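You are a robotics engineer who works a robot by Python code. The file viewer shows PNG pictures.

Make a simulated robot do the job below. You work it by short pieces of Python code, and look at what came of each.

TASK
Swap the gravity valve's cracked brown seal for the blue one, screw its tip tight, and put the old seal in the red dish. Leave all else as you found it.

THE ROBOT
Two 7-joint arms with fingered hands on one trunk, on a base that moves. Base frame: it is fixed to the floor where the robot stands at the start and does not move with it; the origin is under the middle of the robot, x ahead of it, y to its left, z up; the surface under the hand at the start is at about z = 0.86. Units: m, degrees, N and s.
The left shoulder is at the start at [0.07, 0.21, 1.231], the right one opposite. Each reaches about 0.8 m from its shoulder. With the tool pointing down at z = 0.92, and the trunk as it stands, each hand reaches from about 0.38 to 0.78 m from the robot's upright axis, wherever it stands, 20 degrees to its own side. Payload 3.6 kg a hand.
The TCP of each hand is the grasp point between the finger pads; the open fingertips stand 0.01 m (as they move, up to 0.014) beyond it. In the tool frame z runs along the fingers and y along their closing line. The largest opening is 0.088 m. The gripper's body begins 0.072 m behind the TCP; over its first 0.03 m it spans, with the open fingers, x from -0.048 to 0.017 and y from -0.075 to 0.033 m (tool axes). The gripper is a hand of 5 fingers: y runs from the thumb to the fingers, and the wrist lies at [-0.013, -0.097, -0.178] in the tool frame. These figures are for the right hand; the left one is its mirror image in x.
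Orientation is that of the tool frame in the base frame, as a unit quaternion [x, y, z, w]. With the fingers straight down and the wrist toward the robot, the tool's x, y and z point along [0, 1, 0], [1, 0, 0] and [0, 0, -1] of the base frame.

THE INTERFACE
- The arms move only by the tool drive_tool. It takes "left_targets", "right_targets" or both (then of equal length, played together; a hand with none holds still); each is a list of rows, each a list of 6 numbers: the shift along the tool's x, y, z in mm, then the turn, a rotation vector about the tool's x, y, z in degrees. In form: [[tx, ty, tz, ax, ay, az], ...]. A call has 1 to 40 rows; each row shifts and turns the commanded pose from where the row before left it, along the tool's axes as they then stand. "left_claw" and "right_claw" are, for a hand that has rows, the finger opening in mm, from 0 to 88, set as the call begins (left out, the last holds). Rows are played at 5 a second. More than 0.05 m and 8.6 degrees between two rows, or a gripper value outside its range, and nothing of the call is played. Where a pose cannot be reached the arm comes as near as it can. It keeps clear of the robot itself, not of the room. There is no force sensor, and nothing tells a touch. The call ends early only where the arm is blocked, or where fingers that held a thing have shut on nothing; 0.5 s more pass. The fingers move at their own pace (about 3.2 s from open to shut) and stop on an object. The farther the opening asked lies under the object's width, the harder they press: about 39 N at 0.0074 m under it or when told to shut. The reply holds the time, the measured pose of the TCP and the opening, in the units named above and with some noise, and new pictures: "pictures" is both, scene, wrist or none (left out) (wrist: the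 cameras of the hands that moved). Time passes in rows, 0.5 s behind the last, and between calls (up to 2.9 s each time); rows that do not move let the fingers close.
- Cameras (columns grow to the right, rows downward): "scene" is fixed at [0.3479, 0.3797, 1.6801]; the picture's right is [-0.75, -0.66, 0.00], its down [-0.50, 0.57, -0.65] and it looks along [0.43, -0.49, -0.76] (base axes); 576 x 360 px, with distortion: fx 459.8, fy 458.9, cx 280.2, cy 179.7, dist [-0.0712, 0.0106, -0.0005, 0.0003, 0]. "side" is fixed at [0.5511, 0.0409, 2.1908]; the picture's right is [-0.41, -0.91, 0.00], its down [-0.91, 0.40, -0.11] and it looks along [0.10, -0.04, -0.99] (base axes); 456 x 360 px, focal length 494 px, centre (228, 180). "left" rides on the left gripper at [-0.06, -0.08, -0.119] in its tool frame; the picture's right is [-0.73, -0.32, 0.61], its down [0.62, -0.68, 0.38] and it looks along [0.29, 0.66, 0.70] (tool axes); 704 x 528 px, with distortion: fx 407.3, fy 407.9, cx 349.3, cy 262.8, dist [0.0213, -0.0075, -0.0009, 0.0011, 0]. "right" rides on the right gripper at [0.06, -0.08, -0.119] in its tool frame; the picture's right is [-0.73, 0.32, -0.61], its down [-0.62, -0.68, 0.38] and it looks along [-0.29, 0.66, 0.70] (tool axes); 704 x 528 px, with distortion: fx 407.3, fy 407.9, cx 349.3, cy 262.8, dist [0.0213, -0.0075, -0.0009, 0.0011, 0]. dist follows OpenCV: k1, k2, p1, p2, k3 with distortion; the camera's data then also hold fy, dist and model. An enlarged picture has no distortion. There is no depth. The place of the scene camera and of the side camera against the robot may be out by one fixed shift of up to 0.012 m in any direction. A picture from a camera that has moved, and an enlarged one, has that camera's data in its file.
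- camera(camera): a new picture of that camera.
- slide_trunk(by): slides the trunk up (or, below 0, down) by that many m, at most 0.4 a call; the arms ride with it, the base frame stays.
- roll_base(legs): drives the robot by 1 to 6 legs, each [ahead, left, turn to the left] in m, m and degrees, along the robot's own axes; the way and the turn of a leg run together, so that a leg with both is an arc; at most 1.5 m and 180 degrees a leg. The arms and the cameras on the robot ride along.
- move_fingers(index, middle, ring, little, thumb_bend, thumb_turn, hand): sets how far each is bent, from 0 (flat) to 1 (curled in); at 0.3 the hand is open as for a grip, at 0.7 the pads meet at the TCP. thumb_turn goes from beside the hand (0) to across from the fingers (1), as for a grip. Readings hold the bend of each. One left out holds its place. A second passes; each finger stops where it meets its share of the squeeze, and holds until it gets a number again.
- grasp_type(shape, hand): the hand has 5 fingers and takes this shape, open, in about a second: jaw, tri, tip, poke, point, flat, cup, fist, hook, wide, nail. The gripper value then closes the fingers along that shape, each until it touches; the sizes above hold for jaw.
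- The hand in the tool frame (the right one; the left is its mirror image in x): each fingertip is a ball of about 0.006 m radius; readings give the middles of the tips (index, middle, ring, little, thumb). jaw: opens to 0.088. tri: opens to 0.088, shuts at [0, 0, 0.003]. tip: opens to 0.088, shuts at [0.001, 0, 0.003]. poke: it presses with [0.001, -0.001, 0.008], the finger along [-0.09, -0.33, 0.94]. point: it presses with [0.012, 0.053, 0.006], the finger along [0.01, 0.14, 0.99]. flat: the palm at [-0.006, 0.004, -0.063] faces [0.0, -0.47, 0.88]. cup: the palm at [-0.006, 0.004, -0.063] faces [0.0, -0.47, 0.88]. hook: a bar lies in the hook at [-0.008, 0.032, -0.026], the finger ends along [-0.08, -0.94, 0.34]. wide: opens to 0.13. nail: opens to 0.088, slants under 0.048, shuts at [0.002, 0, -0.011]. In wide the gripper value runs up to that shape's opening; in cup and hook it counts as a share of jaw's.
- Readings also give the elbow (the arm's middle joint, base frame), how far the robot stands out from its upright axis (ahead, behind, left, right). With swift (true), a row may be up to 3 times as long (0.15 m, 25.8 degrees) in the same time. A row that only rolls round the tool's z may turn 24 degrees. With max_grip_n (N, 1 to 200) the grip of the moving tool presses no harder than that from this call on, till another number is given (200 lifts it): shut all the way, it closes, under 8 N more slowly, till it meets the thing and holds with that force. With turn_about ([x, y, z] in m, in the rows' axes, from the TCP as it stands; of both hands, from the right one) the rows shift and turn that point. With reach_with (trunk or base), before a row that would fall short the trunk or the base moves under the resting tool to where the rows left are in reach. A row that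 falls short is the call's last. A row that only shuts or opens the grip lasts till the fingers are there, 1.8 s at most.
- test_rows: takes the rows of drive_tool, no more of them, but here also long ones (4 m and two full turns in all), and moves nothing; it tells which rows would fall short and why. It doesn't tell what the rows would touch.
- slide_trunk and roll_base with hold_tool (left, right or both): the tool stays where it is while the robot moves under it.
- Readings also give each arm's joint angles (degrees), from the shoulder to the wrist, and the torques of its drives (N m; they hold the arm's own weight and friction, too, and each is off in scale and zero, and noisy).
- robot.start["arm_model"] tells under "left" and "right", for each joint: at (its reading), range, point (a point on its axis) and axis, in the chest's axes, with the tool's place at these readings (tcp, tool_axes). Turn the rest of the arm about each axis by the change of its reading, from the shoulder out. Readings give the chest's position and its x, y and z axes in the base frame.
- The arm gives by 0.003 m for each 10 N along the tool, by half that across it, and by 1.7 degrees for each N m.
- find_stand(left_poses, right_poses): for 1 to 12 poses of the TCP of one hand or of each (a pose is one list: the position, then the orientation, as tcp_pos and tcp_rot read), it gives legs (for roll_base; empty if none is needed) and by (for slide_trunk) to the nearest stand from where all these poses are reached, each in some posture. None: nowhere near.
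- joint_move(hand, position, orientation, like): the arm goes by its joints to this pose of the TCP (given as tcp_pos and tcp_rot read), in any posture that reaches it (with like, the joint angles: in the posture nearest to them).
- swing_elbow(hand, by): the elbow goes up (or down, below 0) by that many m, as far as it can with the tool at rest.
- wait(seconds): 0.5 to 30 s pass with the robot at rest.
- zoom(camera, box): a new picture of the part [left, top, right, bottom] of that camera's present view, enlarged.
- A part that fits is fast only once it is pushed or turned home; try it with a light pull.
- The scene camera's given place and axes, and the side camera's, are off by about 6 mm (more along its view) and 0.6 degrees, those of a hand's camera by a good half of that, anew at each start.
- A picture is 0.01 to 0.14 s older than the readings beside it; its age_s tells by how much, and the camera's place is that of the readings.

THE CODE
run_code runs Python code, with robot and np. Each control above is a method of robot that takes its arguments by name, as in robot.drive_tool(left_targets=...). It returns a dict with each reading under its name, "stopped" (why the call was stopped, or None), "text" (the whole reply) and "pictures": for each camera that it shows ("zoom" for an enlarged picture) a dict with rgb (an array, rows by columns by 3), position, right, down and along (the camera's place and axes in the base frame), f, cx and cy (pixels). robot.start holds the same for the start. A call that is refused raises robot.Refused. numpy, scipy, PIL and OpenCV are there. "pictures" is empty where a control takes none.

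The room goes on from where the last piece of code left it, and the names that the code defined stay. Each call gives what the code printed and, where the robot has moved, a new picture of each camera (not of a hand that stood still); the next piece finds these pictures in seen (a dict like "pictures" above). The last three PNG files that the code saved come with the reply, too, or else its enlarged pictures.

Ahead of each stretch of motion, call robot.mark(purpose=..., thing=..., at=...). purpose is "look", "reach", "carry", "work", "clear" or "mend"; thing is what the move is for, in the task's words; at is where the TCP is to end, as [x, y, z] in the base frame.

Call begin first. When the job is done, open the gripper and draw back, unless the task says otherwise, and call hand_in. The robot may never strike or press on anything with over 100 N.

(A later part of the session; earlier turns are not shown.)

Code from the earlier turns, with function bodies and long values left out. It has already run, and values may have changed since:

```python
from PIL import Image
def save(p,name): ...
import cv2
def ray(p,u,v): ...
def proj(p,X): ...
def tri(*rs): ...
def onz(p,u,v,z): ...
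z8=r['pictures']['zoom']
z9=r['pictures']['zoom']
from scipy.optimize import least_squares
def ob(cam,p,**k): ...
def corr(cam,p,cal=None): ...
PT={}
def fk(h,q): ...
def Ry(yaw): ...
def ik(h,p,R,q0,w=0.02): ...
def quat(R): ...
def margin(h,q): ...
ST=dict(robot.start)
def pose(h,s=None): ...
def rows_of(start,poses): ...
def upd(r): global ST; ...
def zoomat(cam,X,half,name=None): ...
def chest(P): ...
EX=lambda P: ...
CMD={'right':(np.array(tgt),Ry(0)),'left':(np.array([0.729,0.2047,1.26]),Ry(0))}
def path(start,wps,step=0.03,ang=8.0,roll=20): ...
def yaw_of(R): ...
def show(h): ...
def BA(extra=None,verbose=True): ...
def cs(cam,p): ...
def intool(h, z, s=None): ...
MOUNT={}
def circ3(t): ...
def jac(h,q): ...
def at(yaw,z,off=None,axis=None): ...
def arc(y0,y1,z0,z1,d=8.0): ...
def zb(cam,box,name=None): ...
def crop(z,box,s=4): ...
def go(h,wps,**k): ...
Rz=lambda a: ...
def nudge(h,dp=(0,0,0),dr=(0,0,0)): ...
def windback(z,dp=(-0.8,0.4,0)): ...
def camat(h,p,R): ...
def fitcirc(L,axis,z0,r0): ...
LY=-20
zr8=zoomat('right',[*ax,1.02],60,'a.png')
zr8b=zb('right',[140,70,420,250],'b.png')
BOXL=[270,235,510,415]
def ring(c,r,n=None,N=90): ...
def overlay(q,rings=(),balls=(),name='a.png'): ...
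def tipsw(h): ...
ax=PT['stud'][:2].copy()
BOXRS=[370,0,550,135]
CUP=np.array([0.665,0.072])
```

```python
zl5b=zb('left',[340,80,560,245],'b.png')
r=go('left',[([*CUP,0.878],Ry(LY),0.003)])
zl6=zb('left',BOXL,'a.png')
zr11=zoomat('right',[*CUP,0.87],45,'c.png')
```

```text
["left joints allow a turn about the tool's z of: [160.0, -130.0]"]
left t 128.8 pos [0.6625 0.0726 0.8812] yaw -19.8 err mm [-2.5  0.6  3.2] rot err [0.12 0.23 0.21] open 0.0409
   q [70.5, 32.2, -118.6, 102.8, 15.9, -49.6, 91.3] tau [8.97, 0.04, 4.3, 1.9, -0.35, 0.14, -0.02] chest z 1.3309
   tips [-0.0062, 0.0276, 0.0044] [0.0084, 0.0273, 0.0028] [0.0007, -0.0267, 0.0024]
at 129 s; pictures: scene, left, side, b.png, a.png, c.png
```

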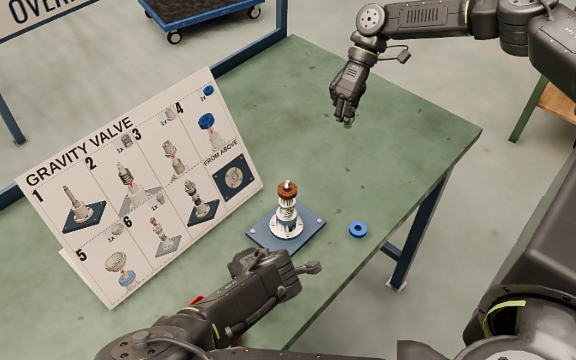

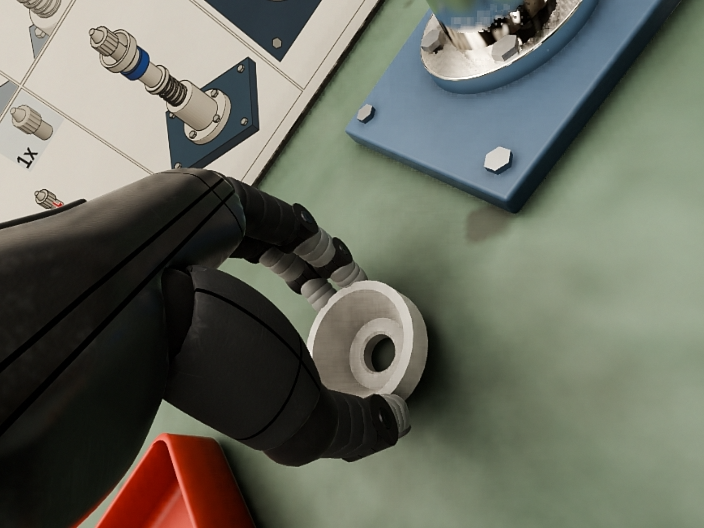

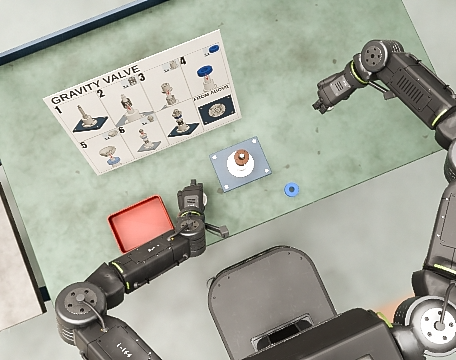

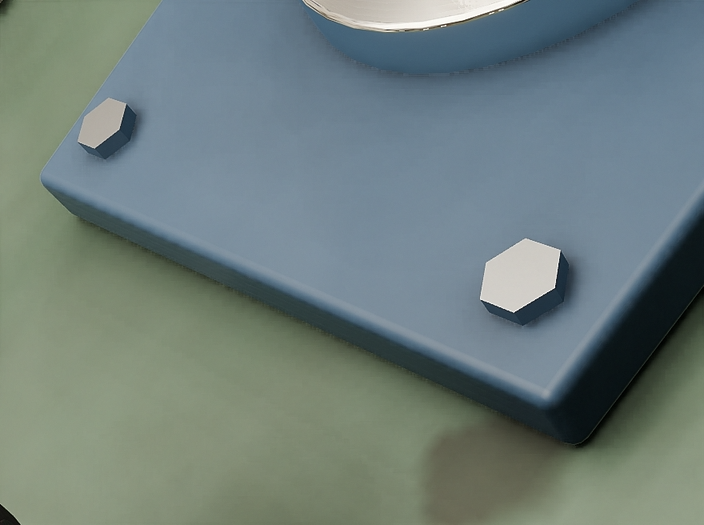

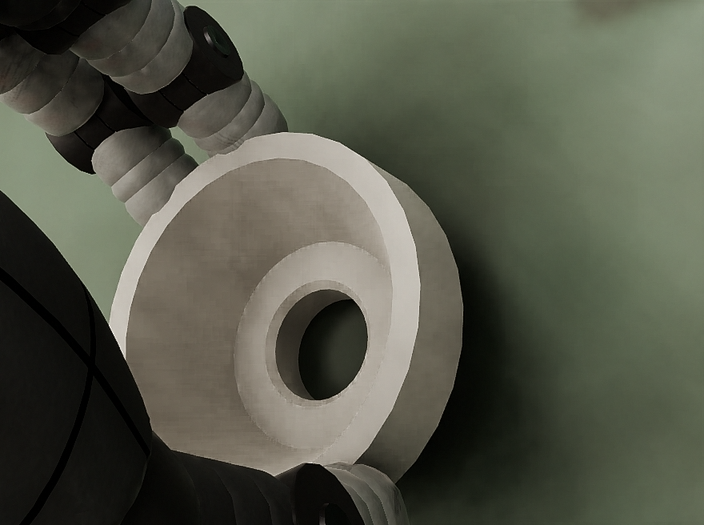

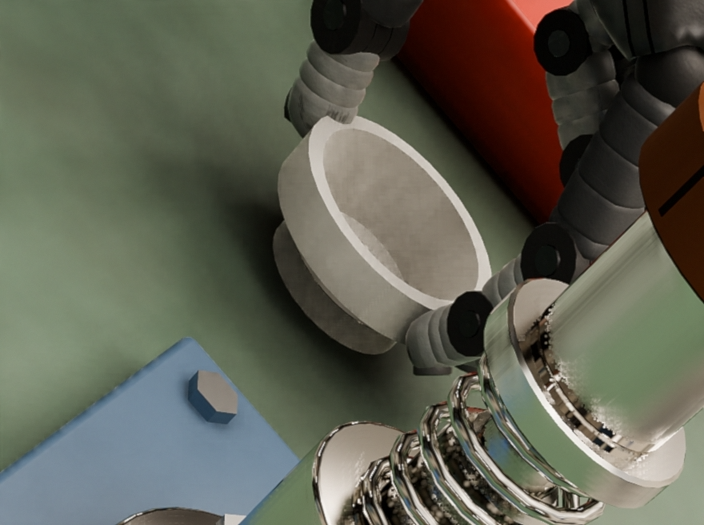

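```python
ob('left',zl5b,A=(102.5,124.5),D=(521,275.5))
CUPPOSE=pose('left')[0].copy()
robot.mark(purpose='clear',thing="valve's cup",at=[*CUP,0.93])
r=go('left',[([*CUP,0.925],Ry(LY),0.016)],claw=60,pre=1)
zl7=zoomat('left',[*CUP,0.88],60)
nudge('left',(-1.5,0,0.5))
robot.mark(purpose='reach',thing="cracked brown seal",at=[*ax,0.9987])
r=go('left',[([0.672,0.055,1.0],Ry(LY),0.04),([0.692,-0.01,1.05],Ry(LY),0.03),([*ax,1.045],Ry(LY),0.021),([*ax,0.9990],Ry(LY),0.012)],claw=54)
zl8=zb('left',BOXL,'a.png'); zr12=zb('right',BOXRS,'b.png')
zr13=zoomat('right',[*CUP,0.87],45,'c.png')
```

```text
["left joints allow a turn about the tool's z of: [50.0, -120.0]"]
left t 131.1 pos [0.6636 0.0711 0.9266] yaw -19.8 err mm [-1.4 -0.9  1.6] rot err [0.12 0.23 0.21] open 0.0602
   q [77.0, 34.3, -118.9, 110.0, 21.4, -52.8, 89.8] tau [11.51, 0.31, 5.47, 1.69, -0.44, -0.03, 0.02] chest z 1.3293
   tips [-0.0067, 0.0357, 0.0045] [0.0066, 0.0365, 0.0037] [0.0013, -0.0362, 0.002]
["left joints allow a turn about the tool's z of: [40.0, -80.0]"]
left t 134.0 pos [ 0.7066 -0.0702  0.9982] yaw -19.8 err mm [-0.2 -0.6 -0.8] rot err [0.12 0.23 0.21] open 0.0542
   q [84.6, 10.9, -111.6, 95.1, 41.9, -58.9, 85.5] tau [12.31, -0.01, 6.02, 0.24, -0.61, 0.07, 0.05] chest z 1.3299
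   tips [-0.0073, 0.0323, 0.004] [0.0072, 0.0329, 0.0032] [0.0, -0.0334, 0.0024]
at 134 s; pictures: scene, left, side, a.png, b.png, c.png
```

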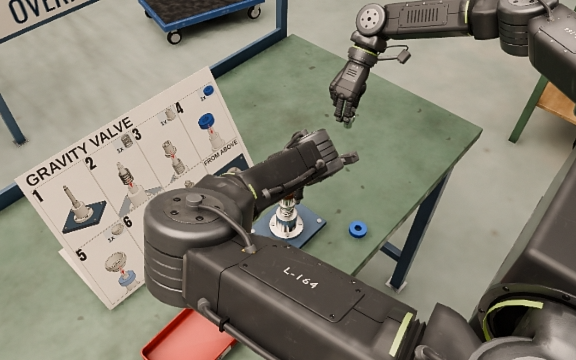

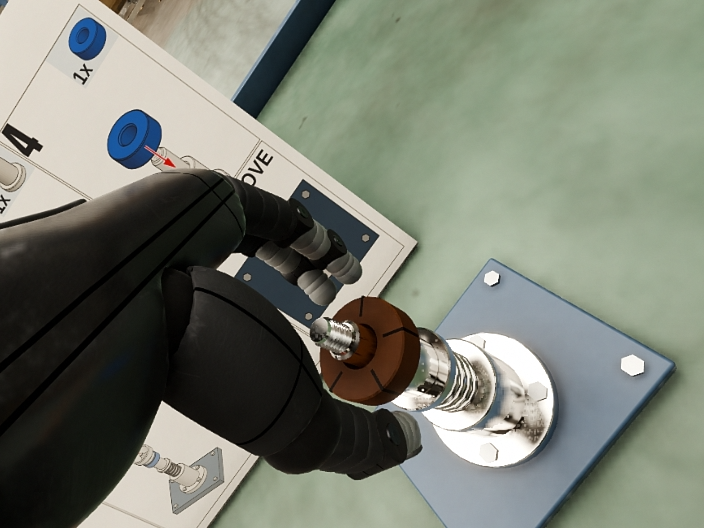

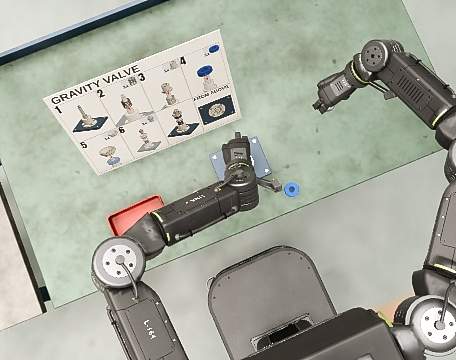

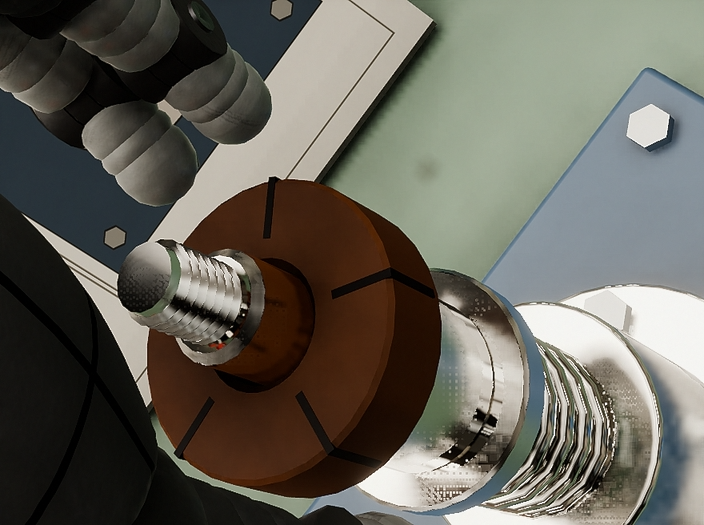

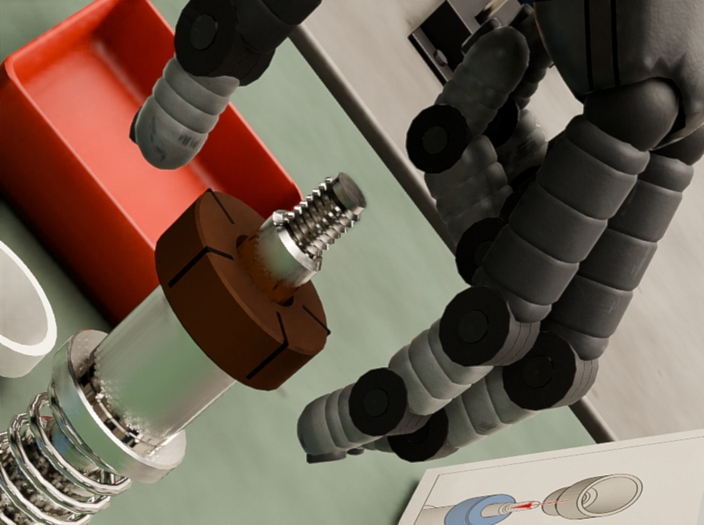

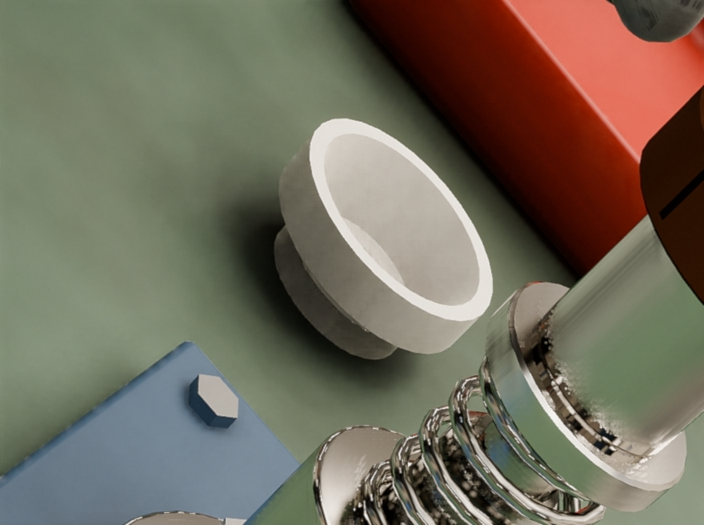

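```python
r=go('left',[],claw=0,grip=8,post=1)
print(circ3(ST['left_fingertips']))
zl9=zb('left',BOXL,'a.png'); BROWNPOSE=pose('left')[0].copy()
robot.mark(purpose='carry',thing="cracked brown seal",at=[0.665,0.236,0.876])
r=go('left',[([*ax,1.023],Ry(LY),0.004),([*ax,1.047],Ry(LY),0.012)])
zl10=zb('left',BOXL,'b.png'); zr14=zb('right',BOXRS,'c.png')
q=cs('side',z9); q2=cs('left',z8)
for a,b_ in (((108,201),(143,277)),((274,130),(413,64)),((322,251),(575,261)),((157,323),(243,491))): print(tri(ray(q,*a),ray(q2,*b_)))
```

```text
["left joints allow a turn about the tool's z of: [40.0, -80.0]"]
left t 136.1 pos [ 0.7066 -0.0703  0.9982] yaw -19.8 err mm [-0.2 -0.7 -0.8] rot err [0.12 0.23 0.21] open 0.0313
   q [84.6, 10.9, -111.6, 95.1, 41.9, -58.9, 85.5] tau [13.05, 0.55, 5.75, 1.03, -0.41, -0.05, 0.0] chest z 1.3299
   tips [-0.0072, 0.0207, 0.0026] [0.0069, 0.021, 0.0026] [-0.0001, -0.0221, 0.0035]
(array([ 0.2946, -0.0456]), np.float64(22.057888867816803))
["left joints allow a turn about the tool's z of: [40.0, -80.0]"]
left t 138.3 pos [ 0.7068 -0.0698  1.0462] yaw -19.8 err mm [ 0.  -0.2 -0.8] rot err [0.12 0.23 0.21] open 0.0312
   q [90.5, 12.3, -109.1, 99.2, 48.0, -61.6, 83.7] tau [13.41, 0.12, 6.28, 0.13, -0.46, -0.05, 0.02] chest z 1.3292
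   tips [-0.0064, 0.0201, 0.0021] [0.0069, 0.021, 0.0026] [0.0002, -0.0228, 0.002]
(array([0.7199, 0.3078, 0.8882]), [0.0022, 0.0022])
(array([0.7185, 0.163 , 0.89  ]), [0.0018, 0.0018])
(array([0.6131, 0.1637, 0.8973]), [0.0002, 0.0002])
(array([0.6144, 0.3076, 0.8926]), [0.001, 0.001])
at 138 s; pictures: scene, left, side, a.png, b.png, c.png
```

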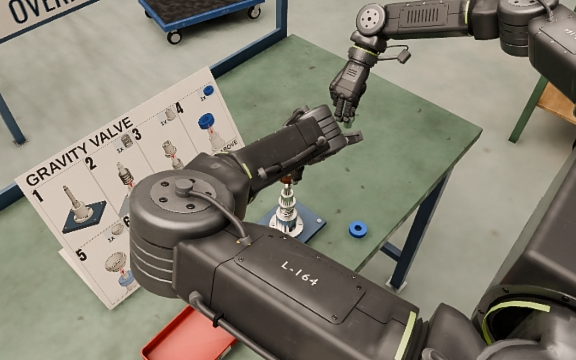

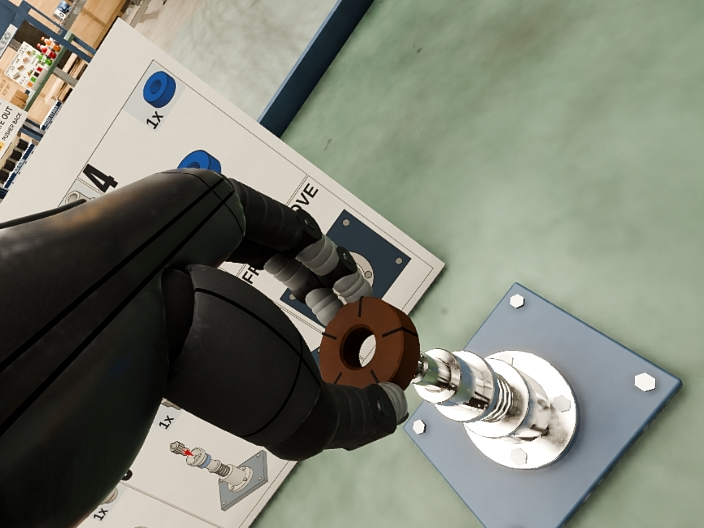

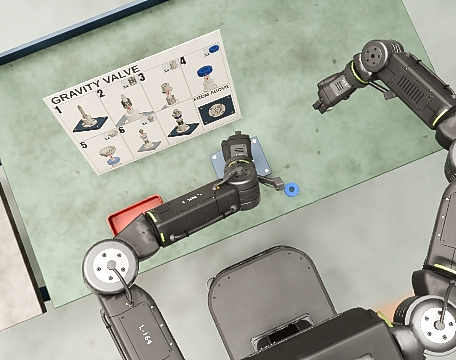

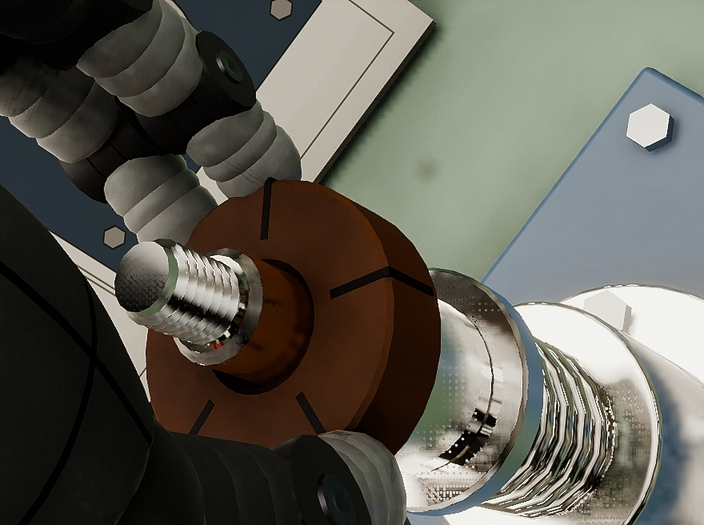

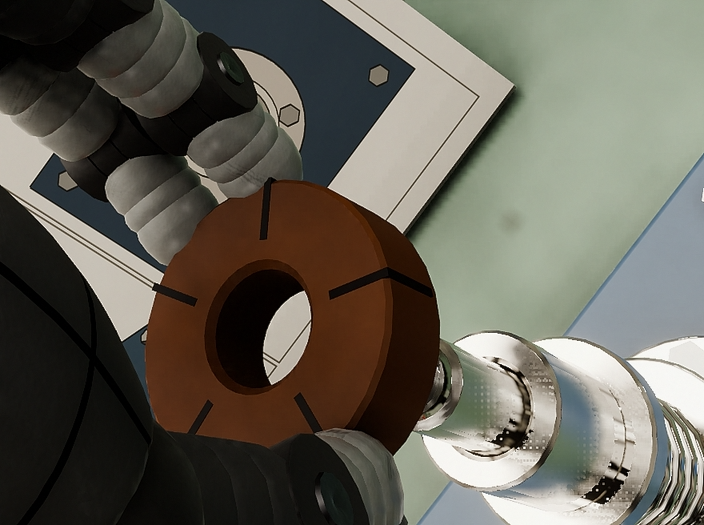

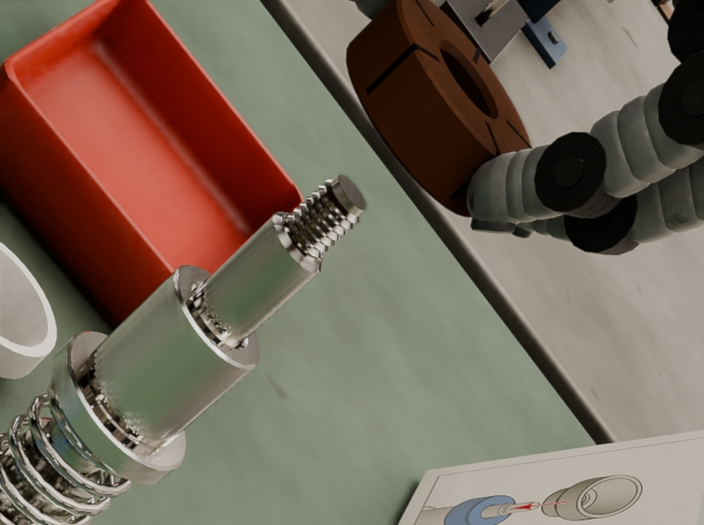

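```python
DISH=np.array([0.666,0.2355])
w=[([0.70,0.0,1.045],Ry(-26),0.035),([0.675,0.18,0.98],Ry(-48),0.04),([*DISH,0.925],Ry(-55),0.03),([*DISH,0.883],Ry(-55),0.014),([*DISH,0.8745],Ry(-55),0.003)]
def ok(h,w,**k):
    t=robot.test_rows(**{h+'_targets':rows_of(CMD[h],path(CMD[h],w,**k))})['text']; assert t.startswith('every'),t
ok('left',w)
r=go('left',w)
zl11=zb('left',BOXL,'a.png'); zr15=zb('right',BOXRS,'b.png')
```

```text
["left joints allow a turn about the tool's z of: [150.0, 0.0]"]
left t 141.7 pos [0.6665 0.2355 0.8761] yaw -55.1 err mm [0.5 0.  1.6] rot err [-0.07  0.22 -0.09] open 0.0313
   q [69.9, 56.2, -115.6, 91.2, 104.2, -14.0, -38.4] tau [8.66, 2.37, 4.84, 0.76, -0.15, 0.43, 0.04] chest z 1.3316
   tips [-0.0064, 0.0201, 0.0021] [0.0069, 0.021, 0.0026] [0.0002, -0.0228, 0.002]
at 142 s; pictures: scene, left, side, a.png, b.png
```

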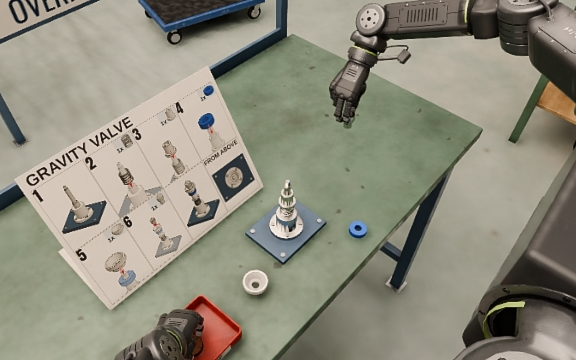

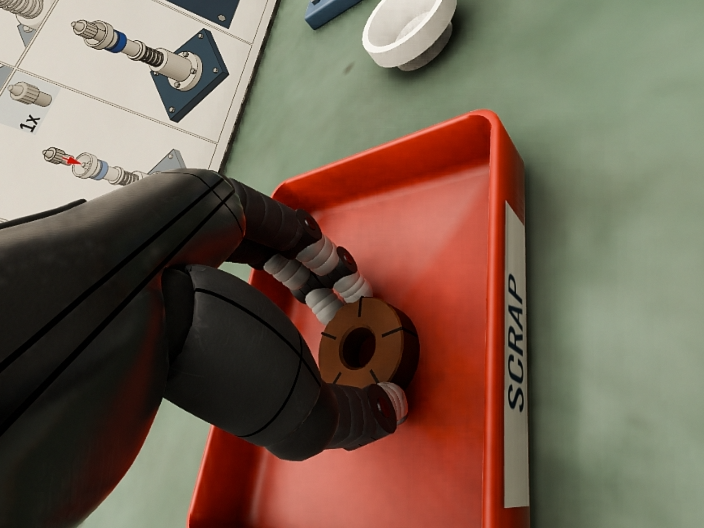

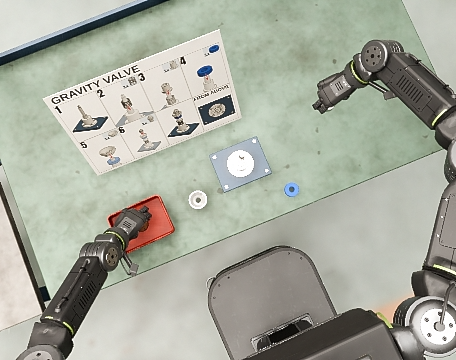

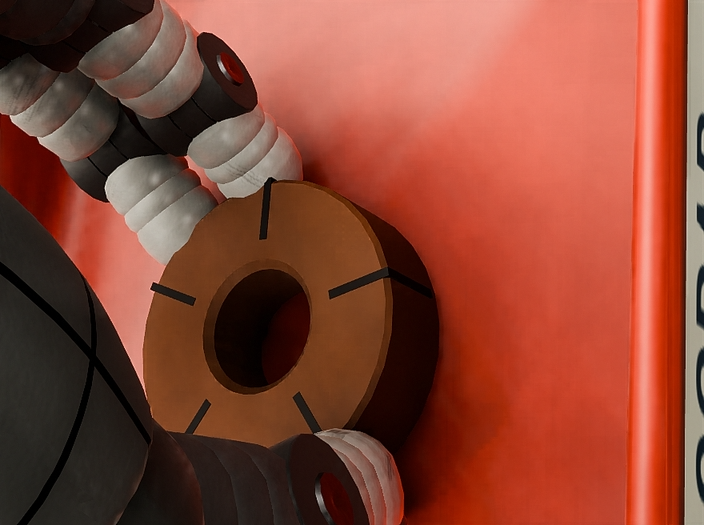

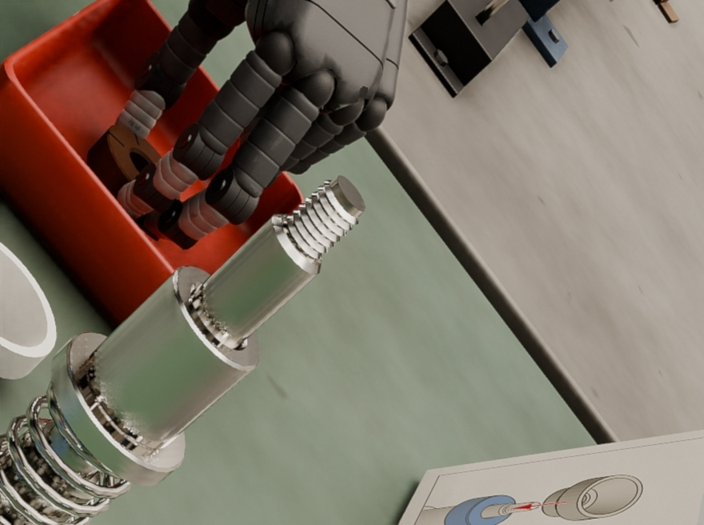

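```python
BL=PT['blue'][:2].copy()
w1=[([*DISH,0.93],Ry(-55),0.019)]
w2=[([0.63,0.15,0.965],Ry(-44),0.035),([0.585,-0.02,0.965],Ry(-28),0.045),([0.586,-0.13,0.945],Ry(LY),0.04),([*BL,0.905],Ry(LY),0.02)]
ok('left',w1+w2+[([*BL,0.873],Ry(LY)),([*BL,0.95],Ry(LY)),([*ax,1.05],Ry(LY)),([*ax,0.998],Ry(LY))])
robot.mark(purpose='clear',thing="cracked brown seal",at=[*DISH,0.93])
r=go('left',w1,claw=48,pre=1)
robot.mark(purpose='reach',thing="blue seal",at=[*BL,0.873])
r=go('left',w2,claw=54)
zl12=zb('left',BOXL,'a.png')
BOXRB=[120,50,270,162]
zr16=zb('right',BOXRB,'b.png')
overlay(corr('left',zl12),[ring([*BL,0.874],0.0192),ring([*BL,0.874],0.008),ring([*BL,0.862],0.0192)],name='a.png')
```

```text
["left joints allow a turn about the tool's z of: [0.0, 0.0]"]
left t 144.4 pos [0.6655 0.236  0.9306] yaw -55.1 err mm [-0.5  0.5  0.6] rot err [-0.07  0.22 -0.09] open 0.0477
   q [82.2, 60.4, -122.2, 100.3, 97.5, -17.0, -27.2] tau [9.69, 0.63, 5.74, 0.87, 0.02, 0.31, 0.09] chest z 1.3302
   tips [-0.0078, 0.0294, 0.0041] [0.0067, 0.0295, 0.0032] [-0.0015, -0.0308, 0.0031]
["left joints allow a turn about the tool's z of: [60.0, -10.0]"]
left t 148.3 pos [ 0.5885 -0.1694  0.9052] yaw -20.0 err mm [ 0.4 -2.7  0.2] rot err [-0.29  0.22  0.05] open 0.0537
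   q [51.2, -2.8, -98.5, 87.2, 14.4, -75.6, 82.4] tau [9.67, -3.71, 5.12, 3.39, -0.59, 0.09, 0.0] chest z 1.3307
   tips [-0.0072, 0.0315, 0.0036] [0.0068, 0.033, 0.0035] [-0.0006, -0.0335, 0.0022]
at 148 s; pictures: scene, left, side, b.png, a.png
```

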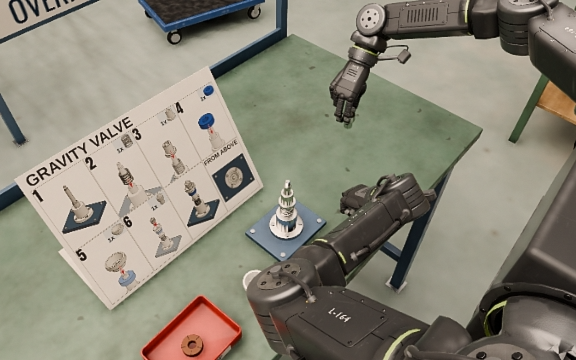

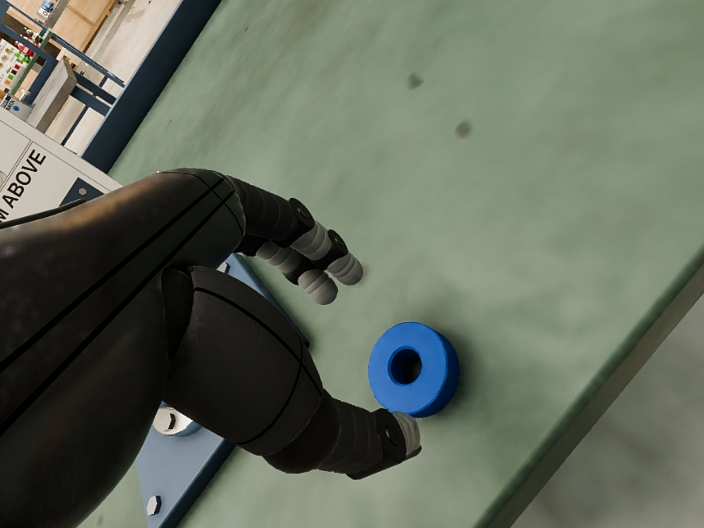

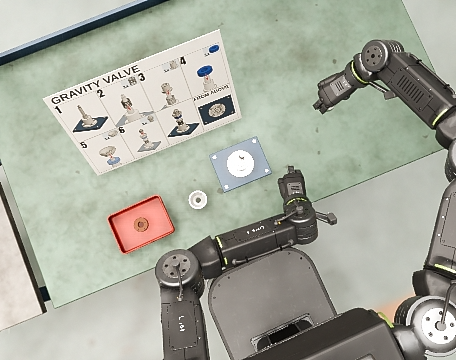

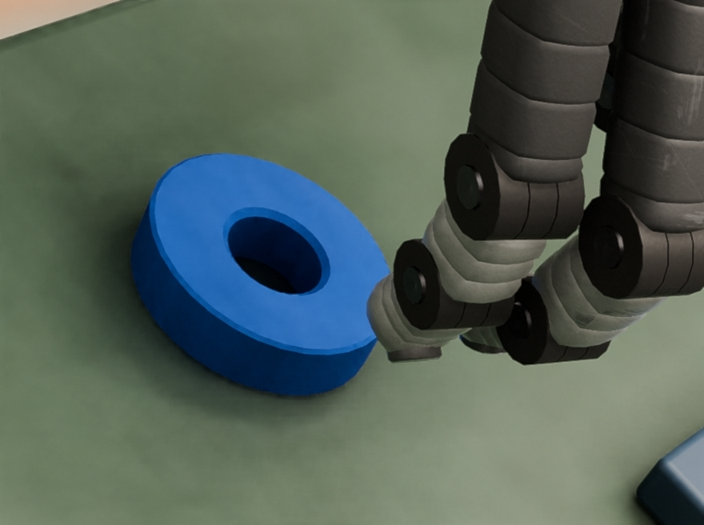

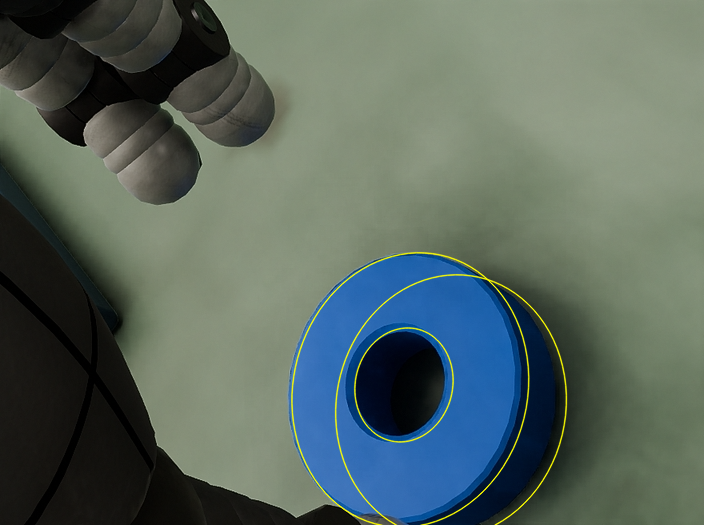

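```python
print(onz(corr('left',zl12),396,383,0.874))
nudge('left',(0.2,-3,0))
r=go('left',[([*BL,0.881],Ry(LY),0.012),([*BL,0.873],Ry(LY),0.004)])
zl13=zb('left',BOXL,'a.png'); zr17=zb('right',BOXRB,'b.png')
```

```text
[ 0.589  -0.1662  0.874 ]
["left joints allow a turn about the tool's z of: [60.0, -10.0]"]
left t 149.9 pos [ 0.5878 -0.1655  0.8727] yaw -20.0 err mm [-0.3  1.2 -0.3] rot err [-0.2   0.28  0.05] open 0.0537
   q [43.2, -2.3, -94.2, 82.4, 7.3, -72.1, 77.6] tau [8.63, -5.01, 4.57, 3.84, -0.53, 0.19, 0.02] chest z 1.3303
   tips [-0.0072, 0.0315, 0.0036] [0.0068, 0.033, 0.0035] [-0.0006, -0.0335, 0.0022]
at 150 s; pictures: scene, left, side, a.png, b.png
```

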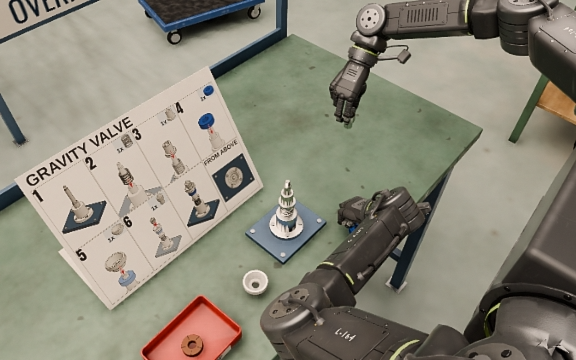

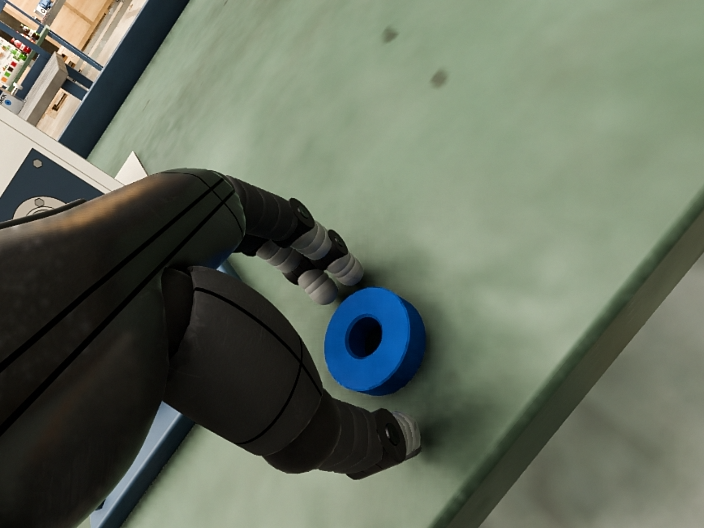

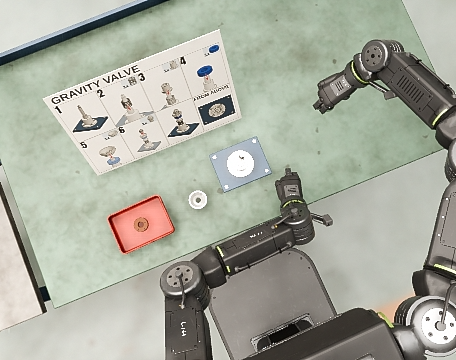

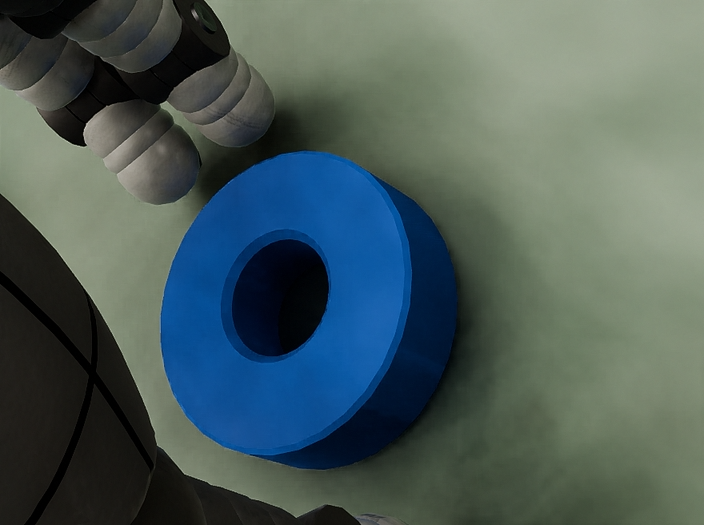

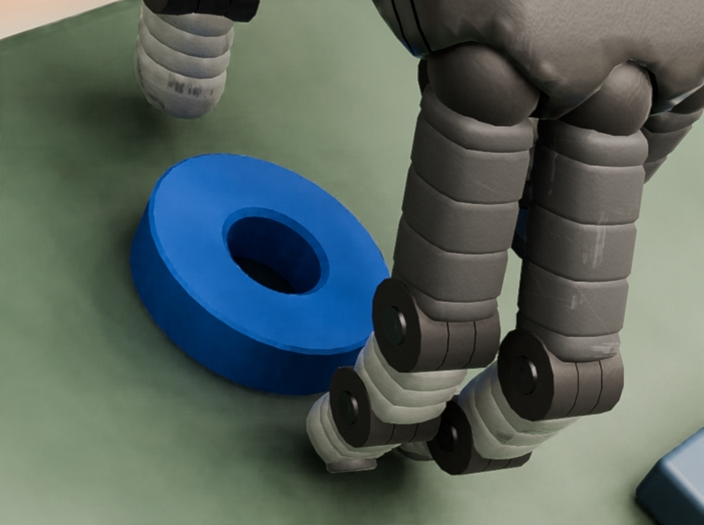

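```python
def toolcam(h,z):
    q=dict(z)
    for k in('right','down','along','position'): q[k]=MOUNT[h][k]
    return corr(h,q)
# better mount axes: average over the pictures so far
p,R=pose('left'); print(R.T@(zl13['position']-p),R.T@zl13['along'],MOUNT['left']['along'])
def sil_pts(z,fn):
    m=fn(z['rgb'].astype(int)).astype(np.uint8); m=cv2.morphologyEx(m,cv2.MORPH_OPEN,np.ones((3,3)))
    c=max(cv2.findContours(m,cv2.RETR_EXTERNAL,cv2.CHAIN_APPROX_NONE)[0],key=cv2.contourArea); return c[:,0,:].astype(float)
isblue=lambda a:(a[...,2]>a[...,0]+14)&(a[...,2]>a[...,1]+8)
def hull_d(q,rings,pts):
    h=cv2.convexHull(np.vstack([proj(q,r_) for r_ in rings]).astype(np.float32))
    return np.array([cv2.pointPolygonTest(h,(float(u),float(v)),True) for u,v in pts])
def sealrings(c,n=(0,0,1.),r=0.0192,hh=0.012,ch=0.0006):
    n=np.array(n)/np.linalg.norm(n); c=np.array(c)
    return [ring(c,r-ch,n),ring(c+n*ch,r,n),ring(c+n*(hh-ch),r,n),ring(c+n*hh,r-ch,n)]
qt=toolcam('left',zl13); pts=sil_pts(zl13,isblue)[::6]
for rr in(0.019,0.0195):
    s=least_squares(lambda x:hull_d(qt,sealrings((x[:3]-10)/1000,r=rr,hh=x[3]/1000),pts),[10,10,10,12.],diff_step=0.005,loss='soft_l1'); print(rr,s.x-[10,10,10,0],np.std(s.fun))
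print('brown hole in tool',onz(qt,259,327,-0.0038),'blue',onz(qt,276,296,-0.001))
qr=corr('right',zr17); print('blue by right cam',onz(qr,277,252,0.874)); show('right')
```

```text
[-0.0599 -0.0808 -0.1187] [0.289  0.6578 0.6956] [0.2901 0.6585 0.6944]
0.019 [-2.6365  1.819  -1.5822 12.2737] 0.40456268119880917
0.0195 [-1.1411  3.8556  1.4487 12.568 ] 0.40460177533490665
brown hole in tool [-0.0003 -0.0022 -0.0038] blue [-0.0026  0.0017 -0.001 ]
blue by right cam [ 0.5901 -0.1696  0.874 ]
right t 149.9 pos [ 0.7379 -0.3184  1.0043] yaw 94.9 err mm [-2.1  1.6  4.3] rot err [-0.1  -0.23 -0.07] open 0.0177
   q [81.2, 50.2, -105.4, 60.2, 135.8, -69.5, -100.3] tau [12.83, 1.8, 4.85, -0.22, 0.38, -0.05, 0.09] chest z 1.3303
   tips [0.0067, 0.0168, 0.0036] [-0.0082, 0.0154, 0.004] [0.0002, -0.0161, 0.002]
at 150 s; pictures: none, as the robot has not moved
```

```python
pb=CMD['left'][0]+Ry(LY)@np.array([-0.002,0.0033,0.0005])
r=go('left',[(pb,Ry(LY))],claw=0,grip=8,post=7)
print(circ3(ST['left_fingertips']))
zl14=zb('left',BOXL,'a.png'); zr18=zb('right',BOXRB,'b.png')
```

```text
["left joints allow a turn about the tool's z of: [60.0, -10.0]"]
left t 152.1 pos [ 0.5911 -0.1682  0.8726] yaw -20.0 err mm [0.6 1.6 0.1] rot err [-0.2   0.28  0.05] open 0.0298
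   q [43.2, -3.1, -94.0, 81.2, 7.4, -71.7, 77.3] tau [8.23, -4.1, 4.14, 3.48, -0.54, 0.13, 0.03] chest z 1.3303
   tips [-0.0067, 0.0197, 0.0036] [0.0061, 0.0201, 0.0044] [-0.0007, -0.0233, 0.0024]
(array([ 0.3604, -1.2334]), np.float64(22.092034984785244))
at 152 s; pictures: scene, left, side, a.png, b.png
```

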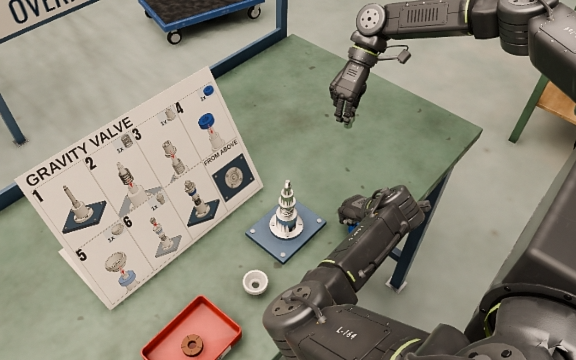

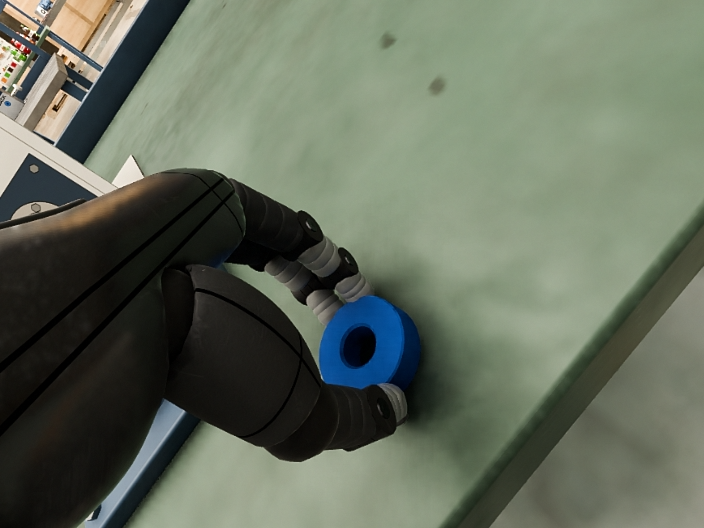

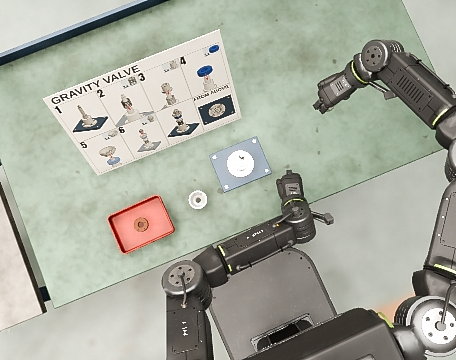

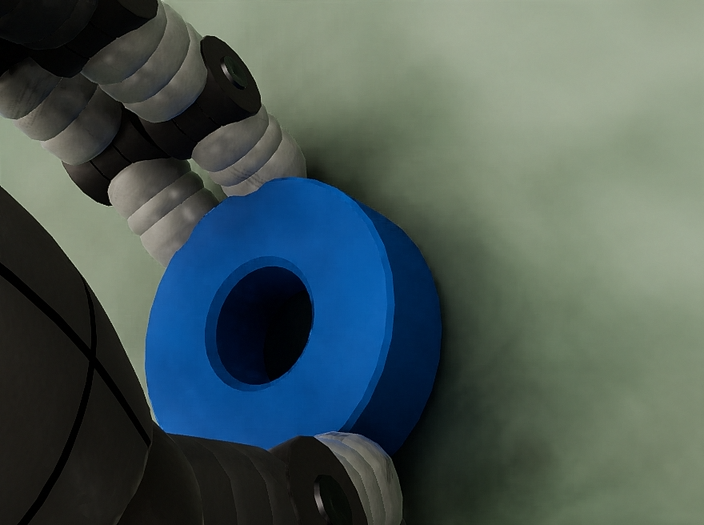

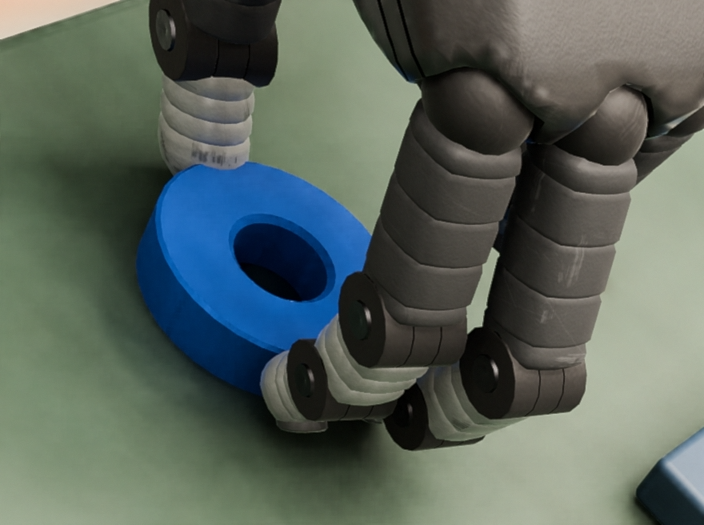

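```python
nudge('left',(0,1.5,0))
robot.mark(purpose='carry',thing="blue seal",at=[*ax,0.999])
w=[(pb+[0,0,0.016],Ry(LY),0.008),([0.597,-0.16,0.97],Ry(LY),0.03),([0.63,-0.132,1.038],Ry(LY),0.03),([0.68,-0.09,1.052],Ry(LY),0.024),([*ax,1.047],Ry(LY),0.012)]
ok('left',w)
r=go('left',w,post=1)
zl15=zb('left',BOXL,'a.png'); zr19=zb('right',BOXRS,'b.png')
Image.fromarray(np.hstack([(zl15['rgb']//2+zl10['rgb']//2),(zr19['rgb']//2+zr14['rgb']//2)]).astype(np.uint8)).save('c.png')
```

```text
["left joints allow a turn about the tool's z of: [40.0, -80.0]"]
left t 155.6 pos [ 0.708  -0.0705  1.0486] yaw -20.0 err mm [ 1.2 -0.9  1.6] rot err [0.12 0.23 0.05] open 0.0297
   q [87.6, 13.4, -105.9, 99.2, 46.8, -63.4, 81.2] tau [12.81, 0.19, 6.43, 0.28, -0.6, 0.11, 0.05] chest z 1.3308
   tips [-0.0069, 0.02, 0.0035] [0.0089, 0.0198, 0.0033] [0.0001, -0.0236, 0.0026]
at 156 s; pictures: scene, left, side, a.png, b.png, c.png
```

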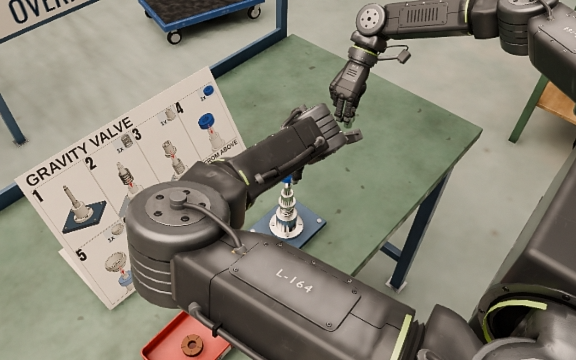

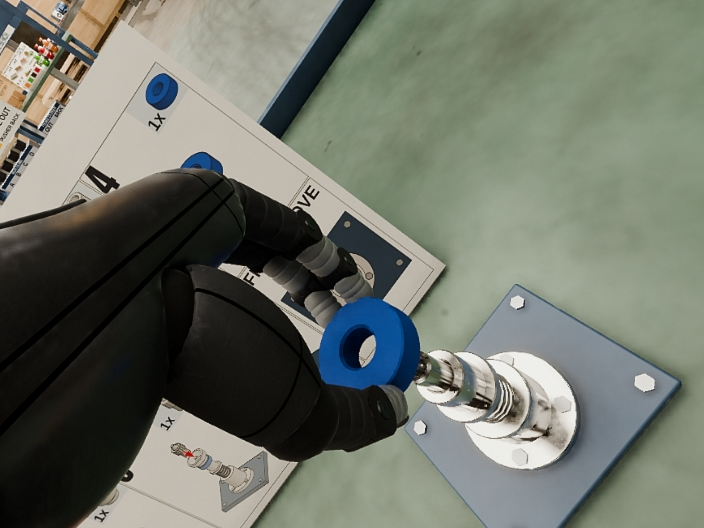

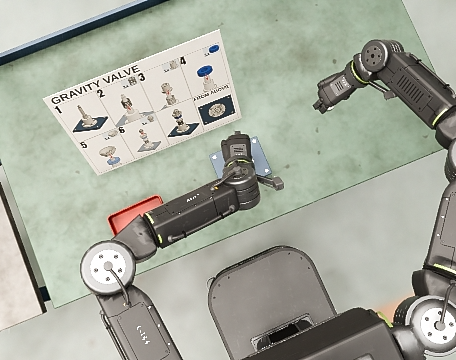

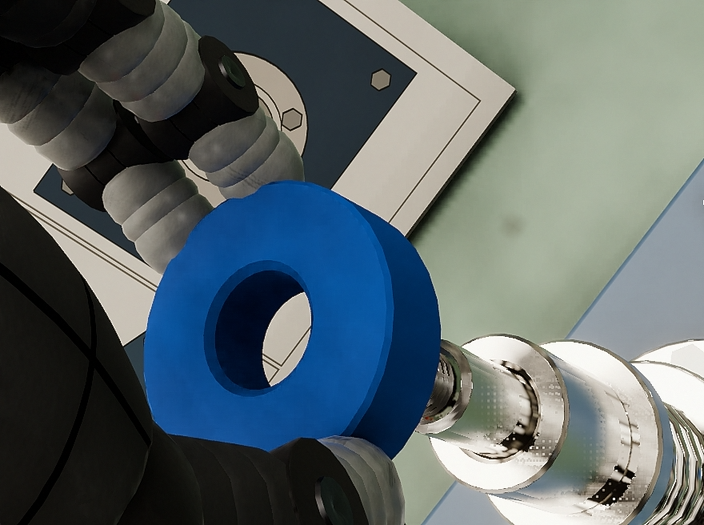

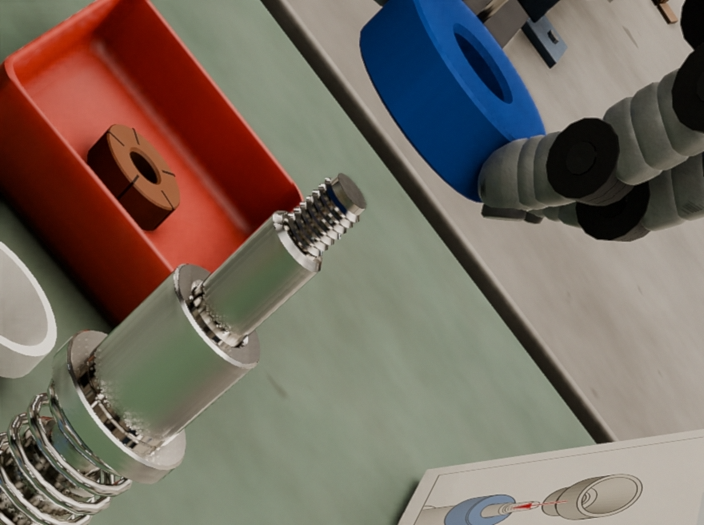

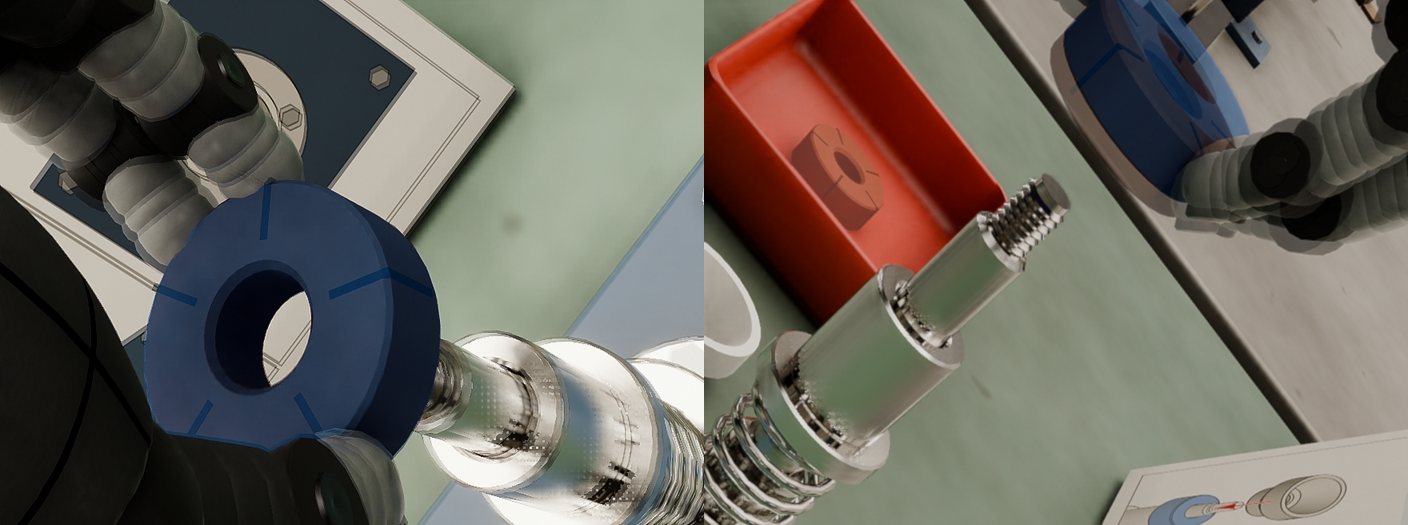

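```python
def J2(q,X):
    X=np.array(X,float); return np.stack([(proj(q,X+d*0.001)[0]-proj(q,X)[0]) for d in np.eye(3)],1)
Jr=J2(corr('right',zr19),[*ax,1.045]); Jl=J2(corr('left',zl15),[*ax,1.005])
d,res,_,_=np.linalg.lstsq(np.vstack([Jr,-Jl]),np.array([14,-15.5,7,2]),rcond=None); print(d,res)
nudge('left',(d[0],d[1],d[2]-0.5))
r=go('left',[([*ax,1.035],Ry(LY),0.008),([*ax,1.022],Ry(LY),0.0045)])
zl16=zb('left',BOXL,'a.png'); zr20=zb('right',BOXRS,'b.png')
```

```text
[-0.4845 -0.0697  3.0843] [1.8396]
["left joints allow a turn about the tool's z of: [40.0, -80.0]"]
left t 157.2 pos [ 0.7073 -0.0698  1.0206] yaw -20.0 err mm [ 0.5 -0.2 -1.4] rot err [0.12 0.23 0.05] open 0.0297
   q [84.2, 12.9, -107.3, 97.2, 43.0, -61.9, 82.1] tau [12.75, -0.43, 6.11, 0.73, -0.57, 0.09, 0.02] chest z 1.3308
   tips [-0.0069, 0.02, 0.0035] [0.0089, 0.0198, 0.0033] [0.0001, -0.0236, 0.0026]
at 157 s; pictures: scene, left, side, a.png, b.png
```

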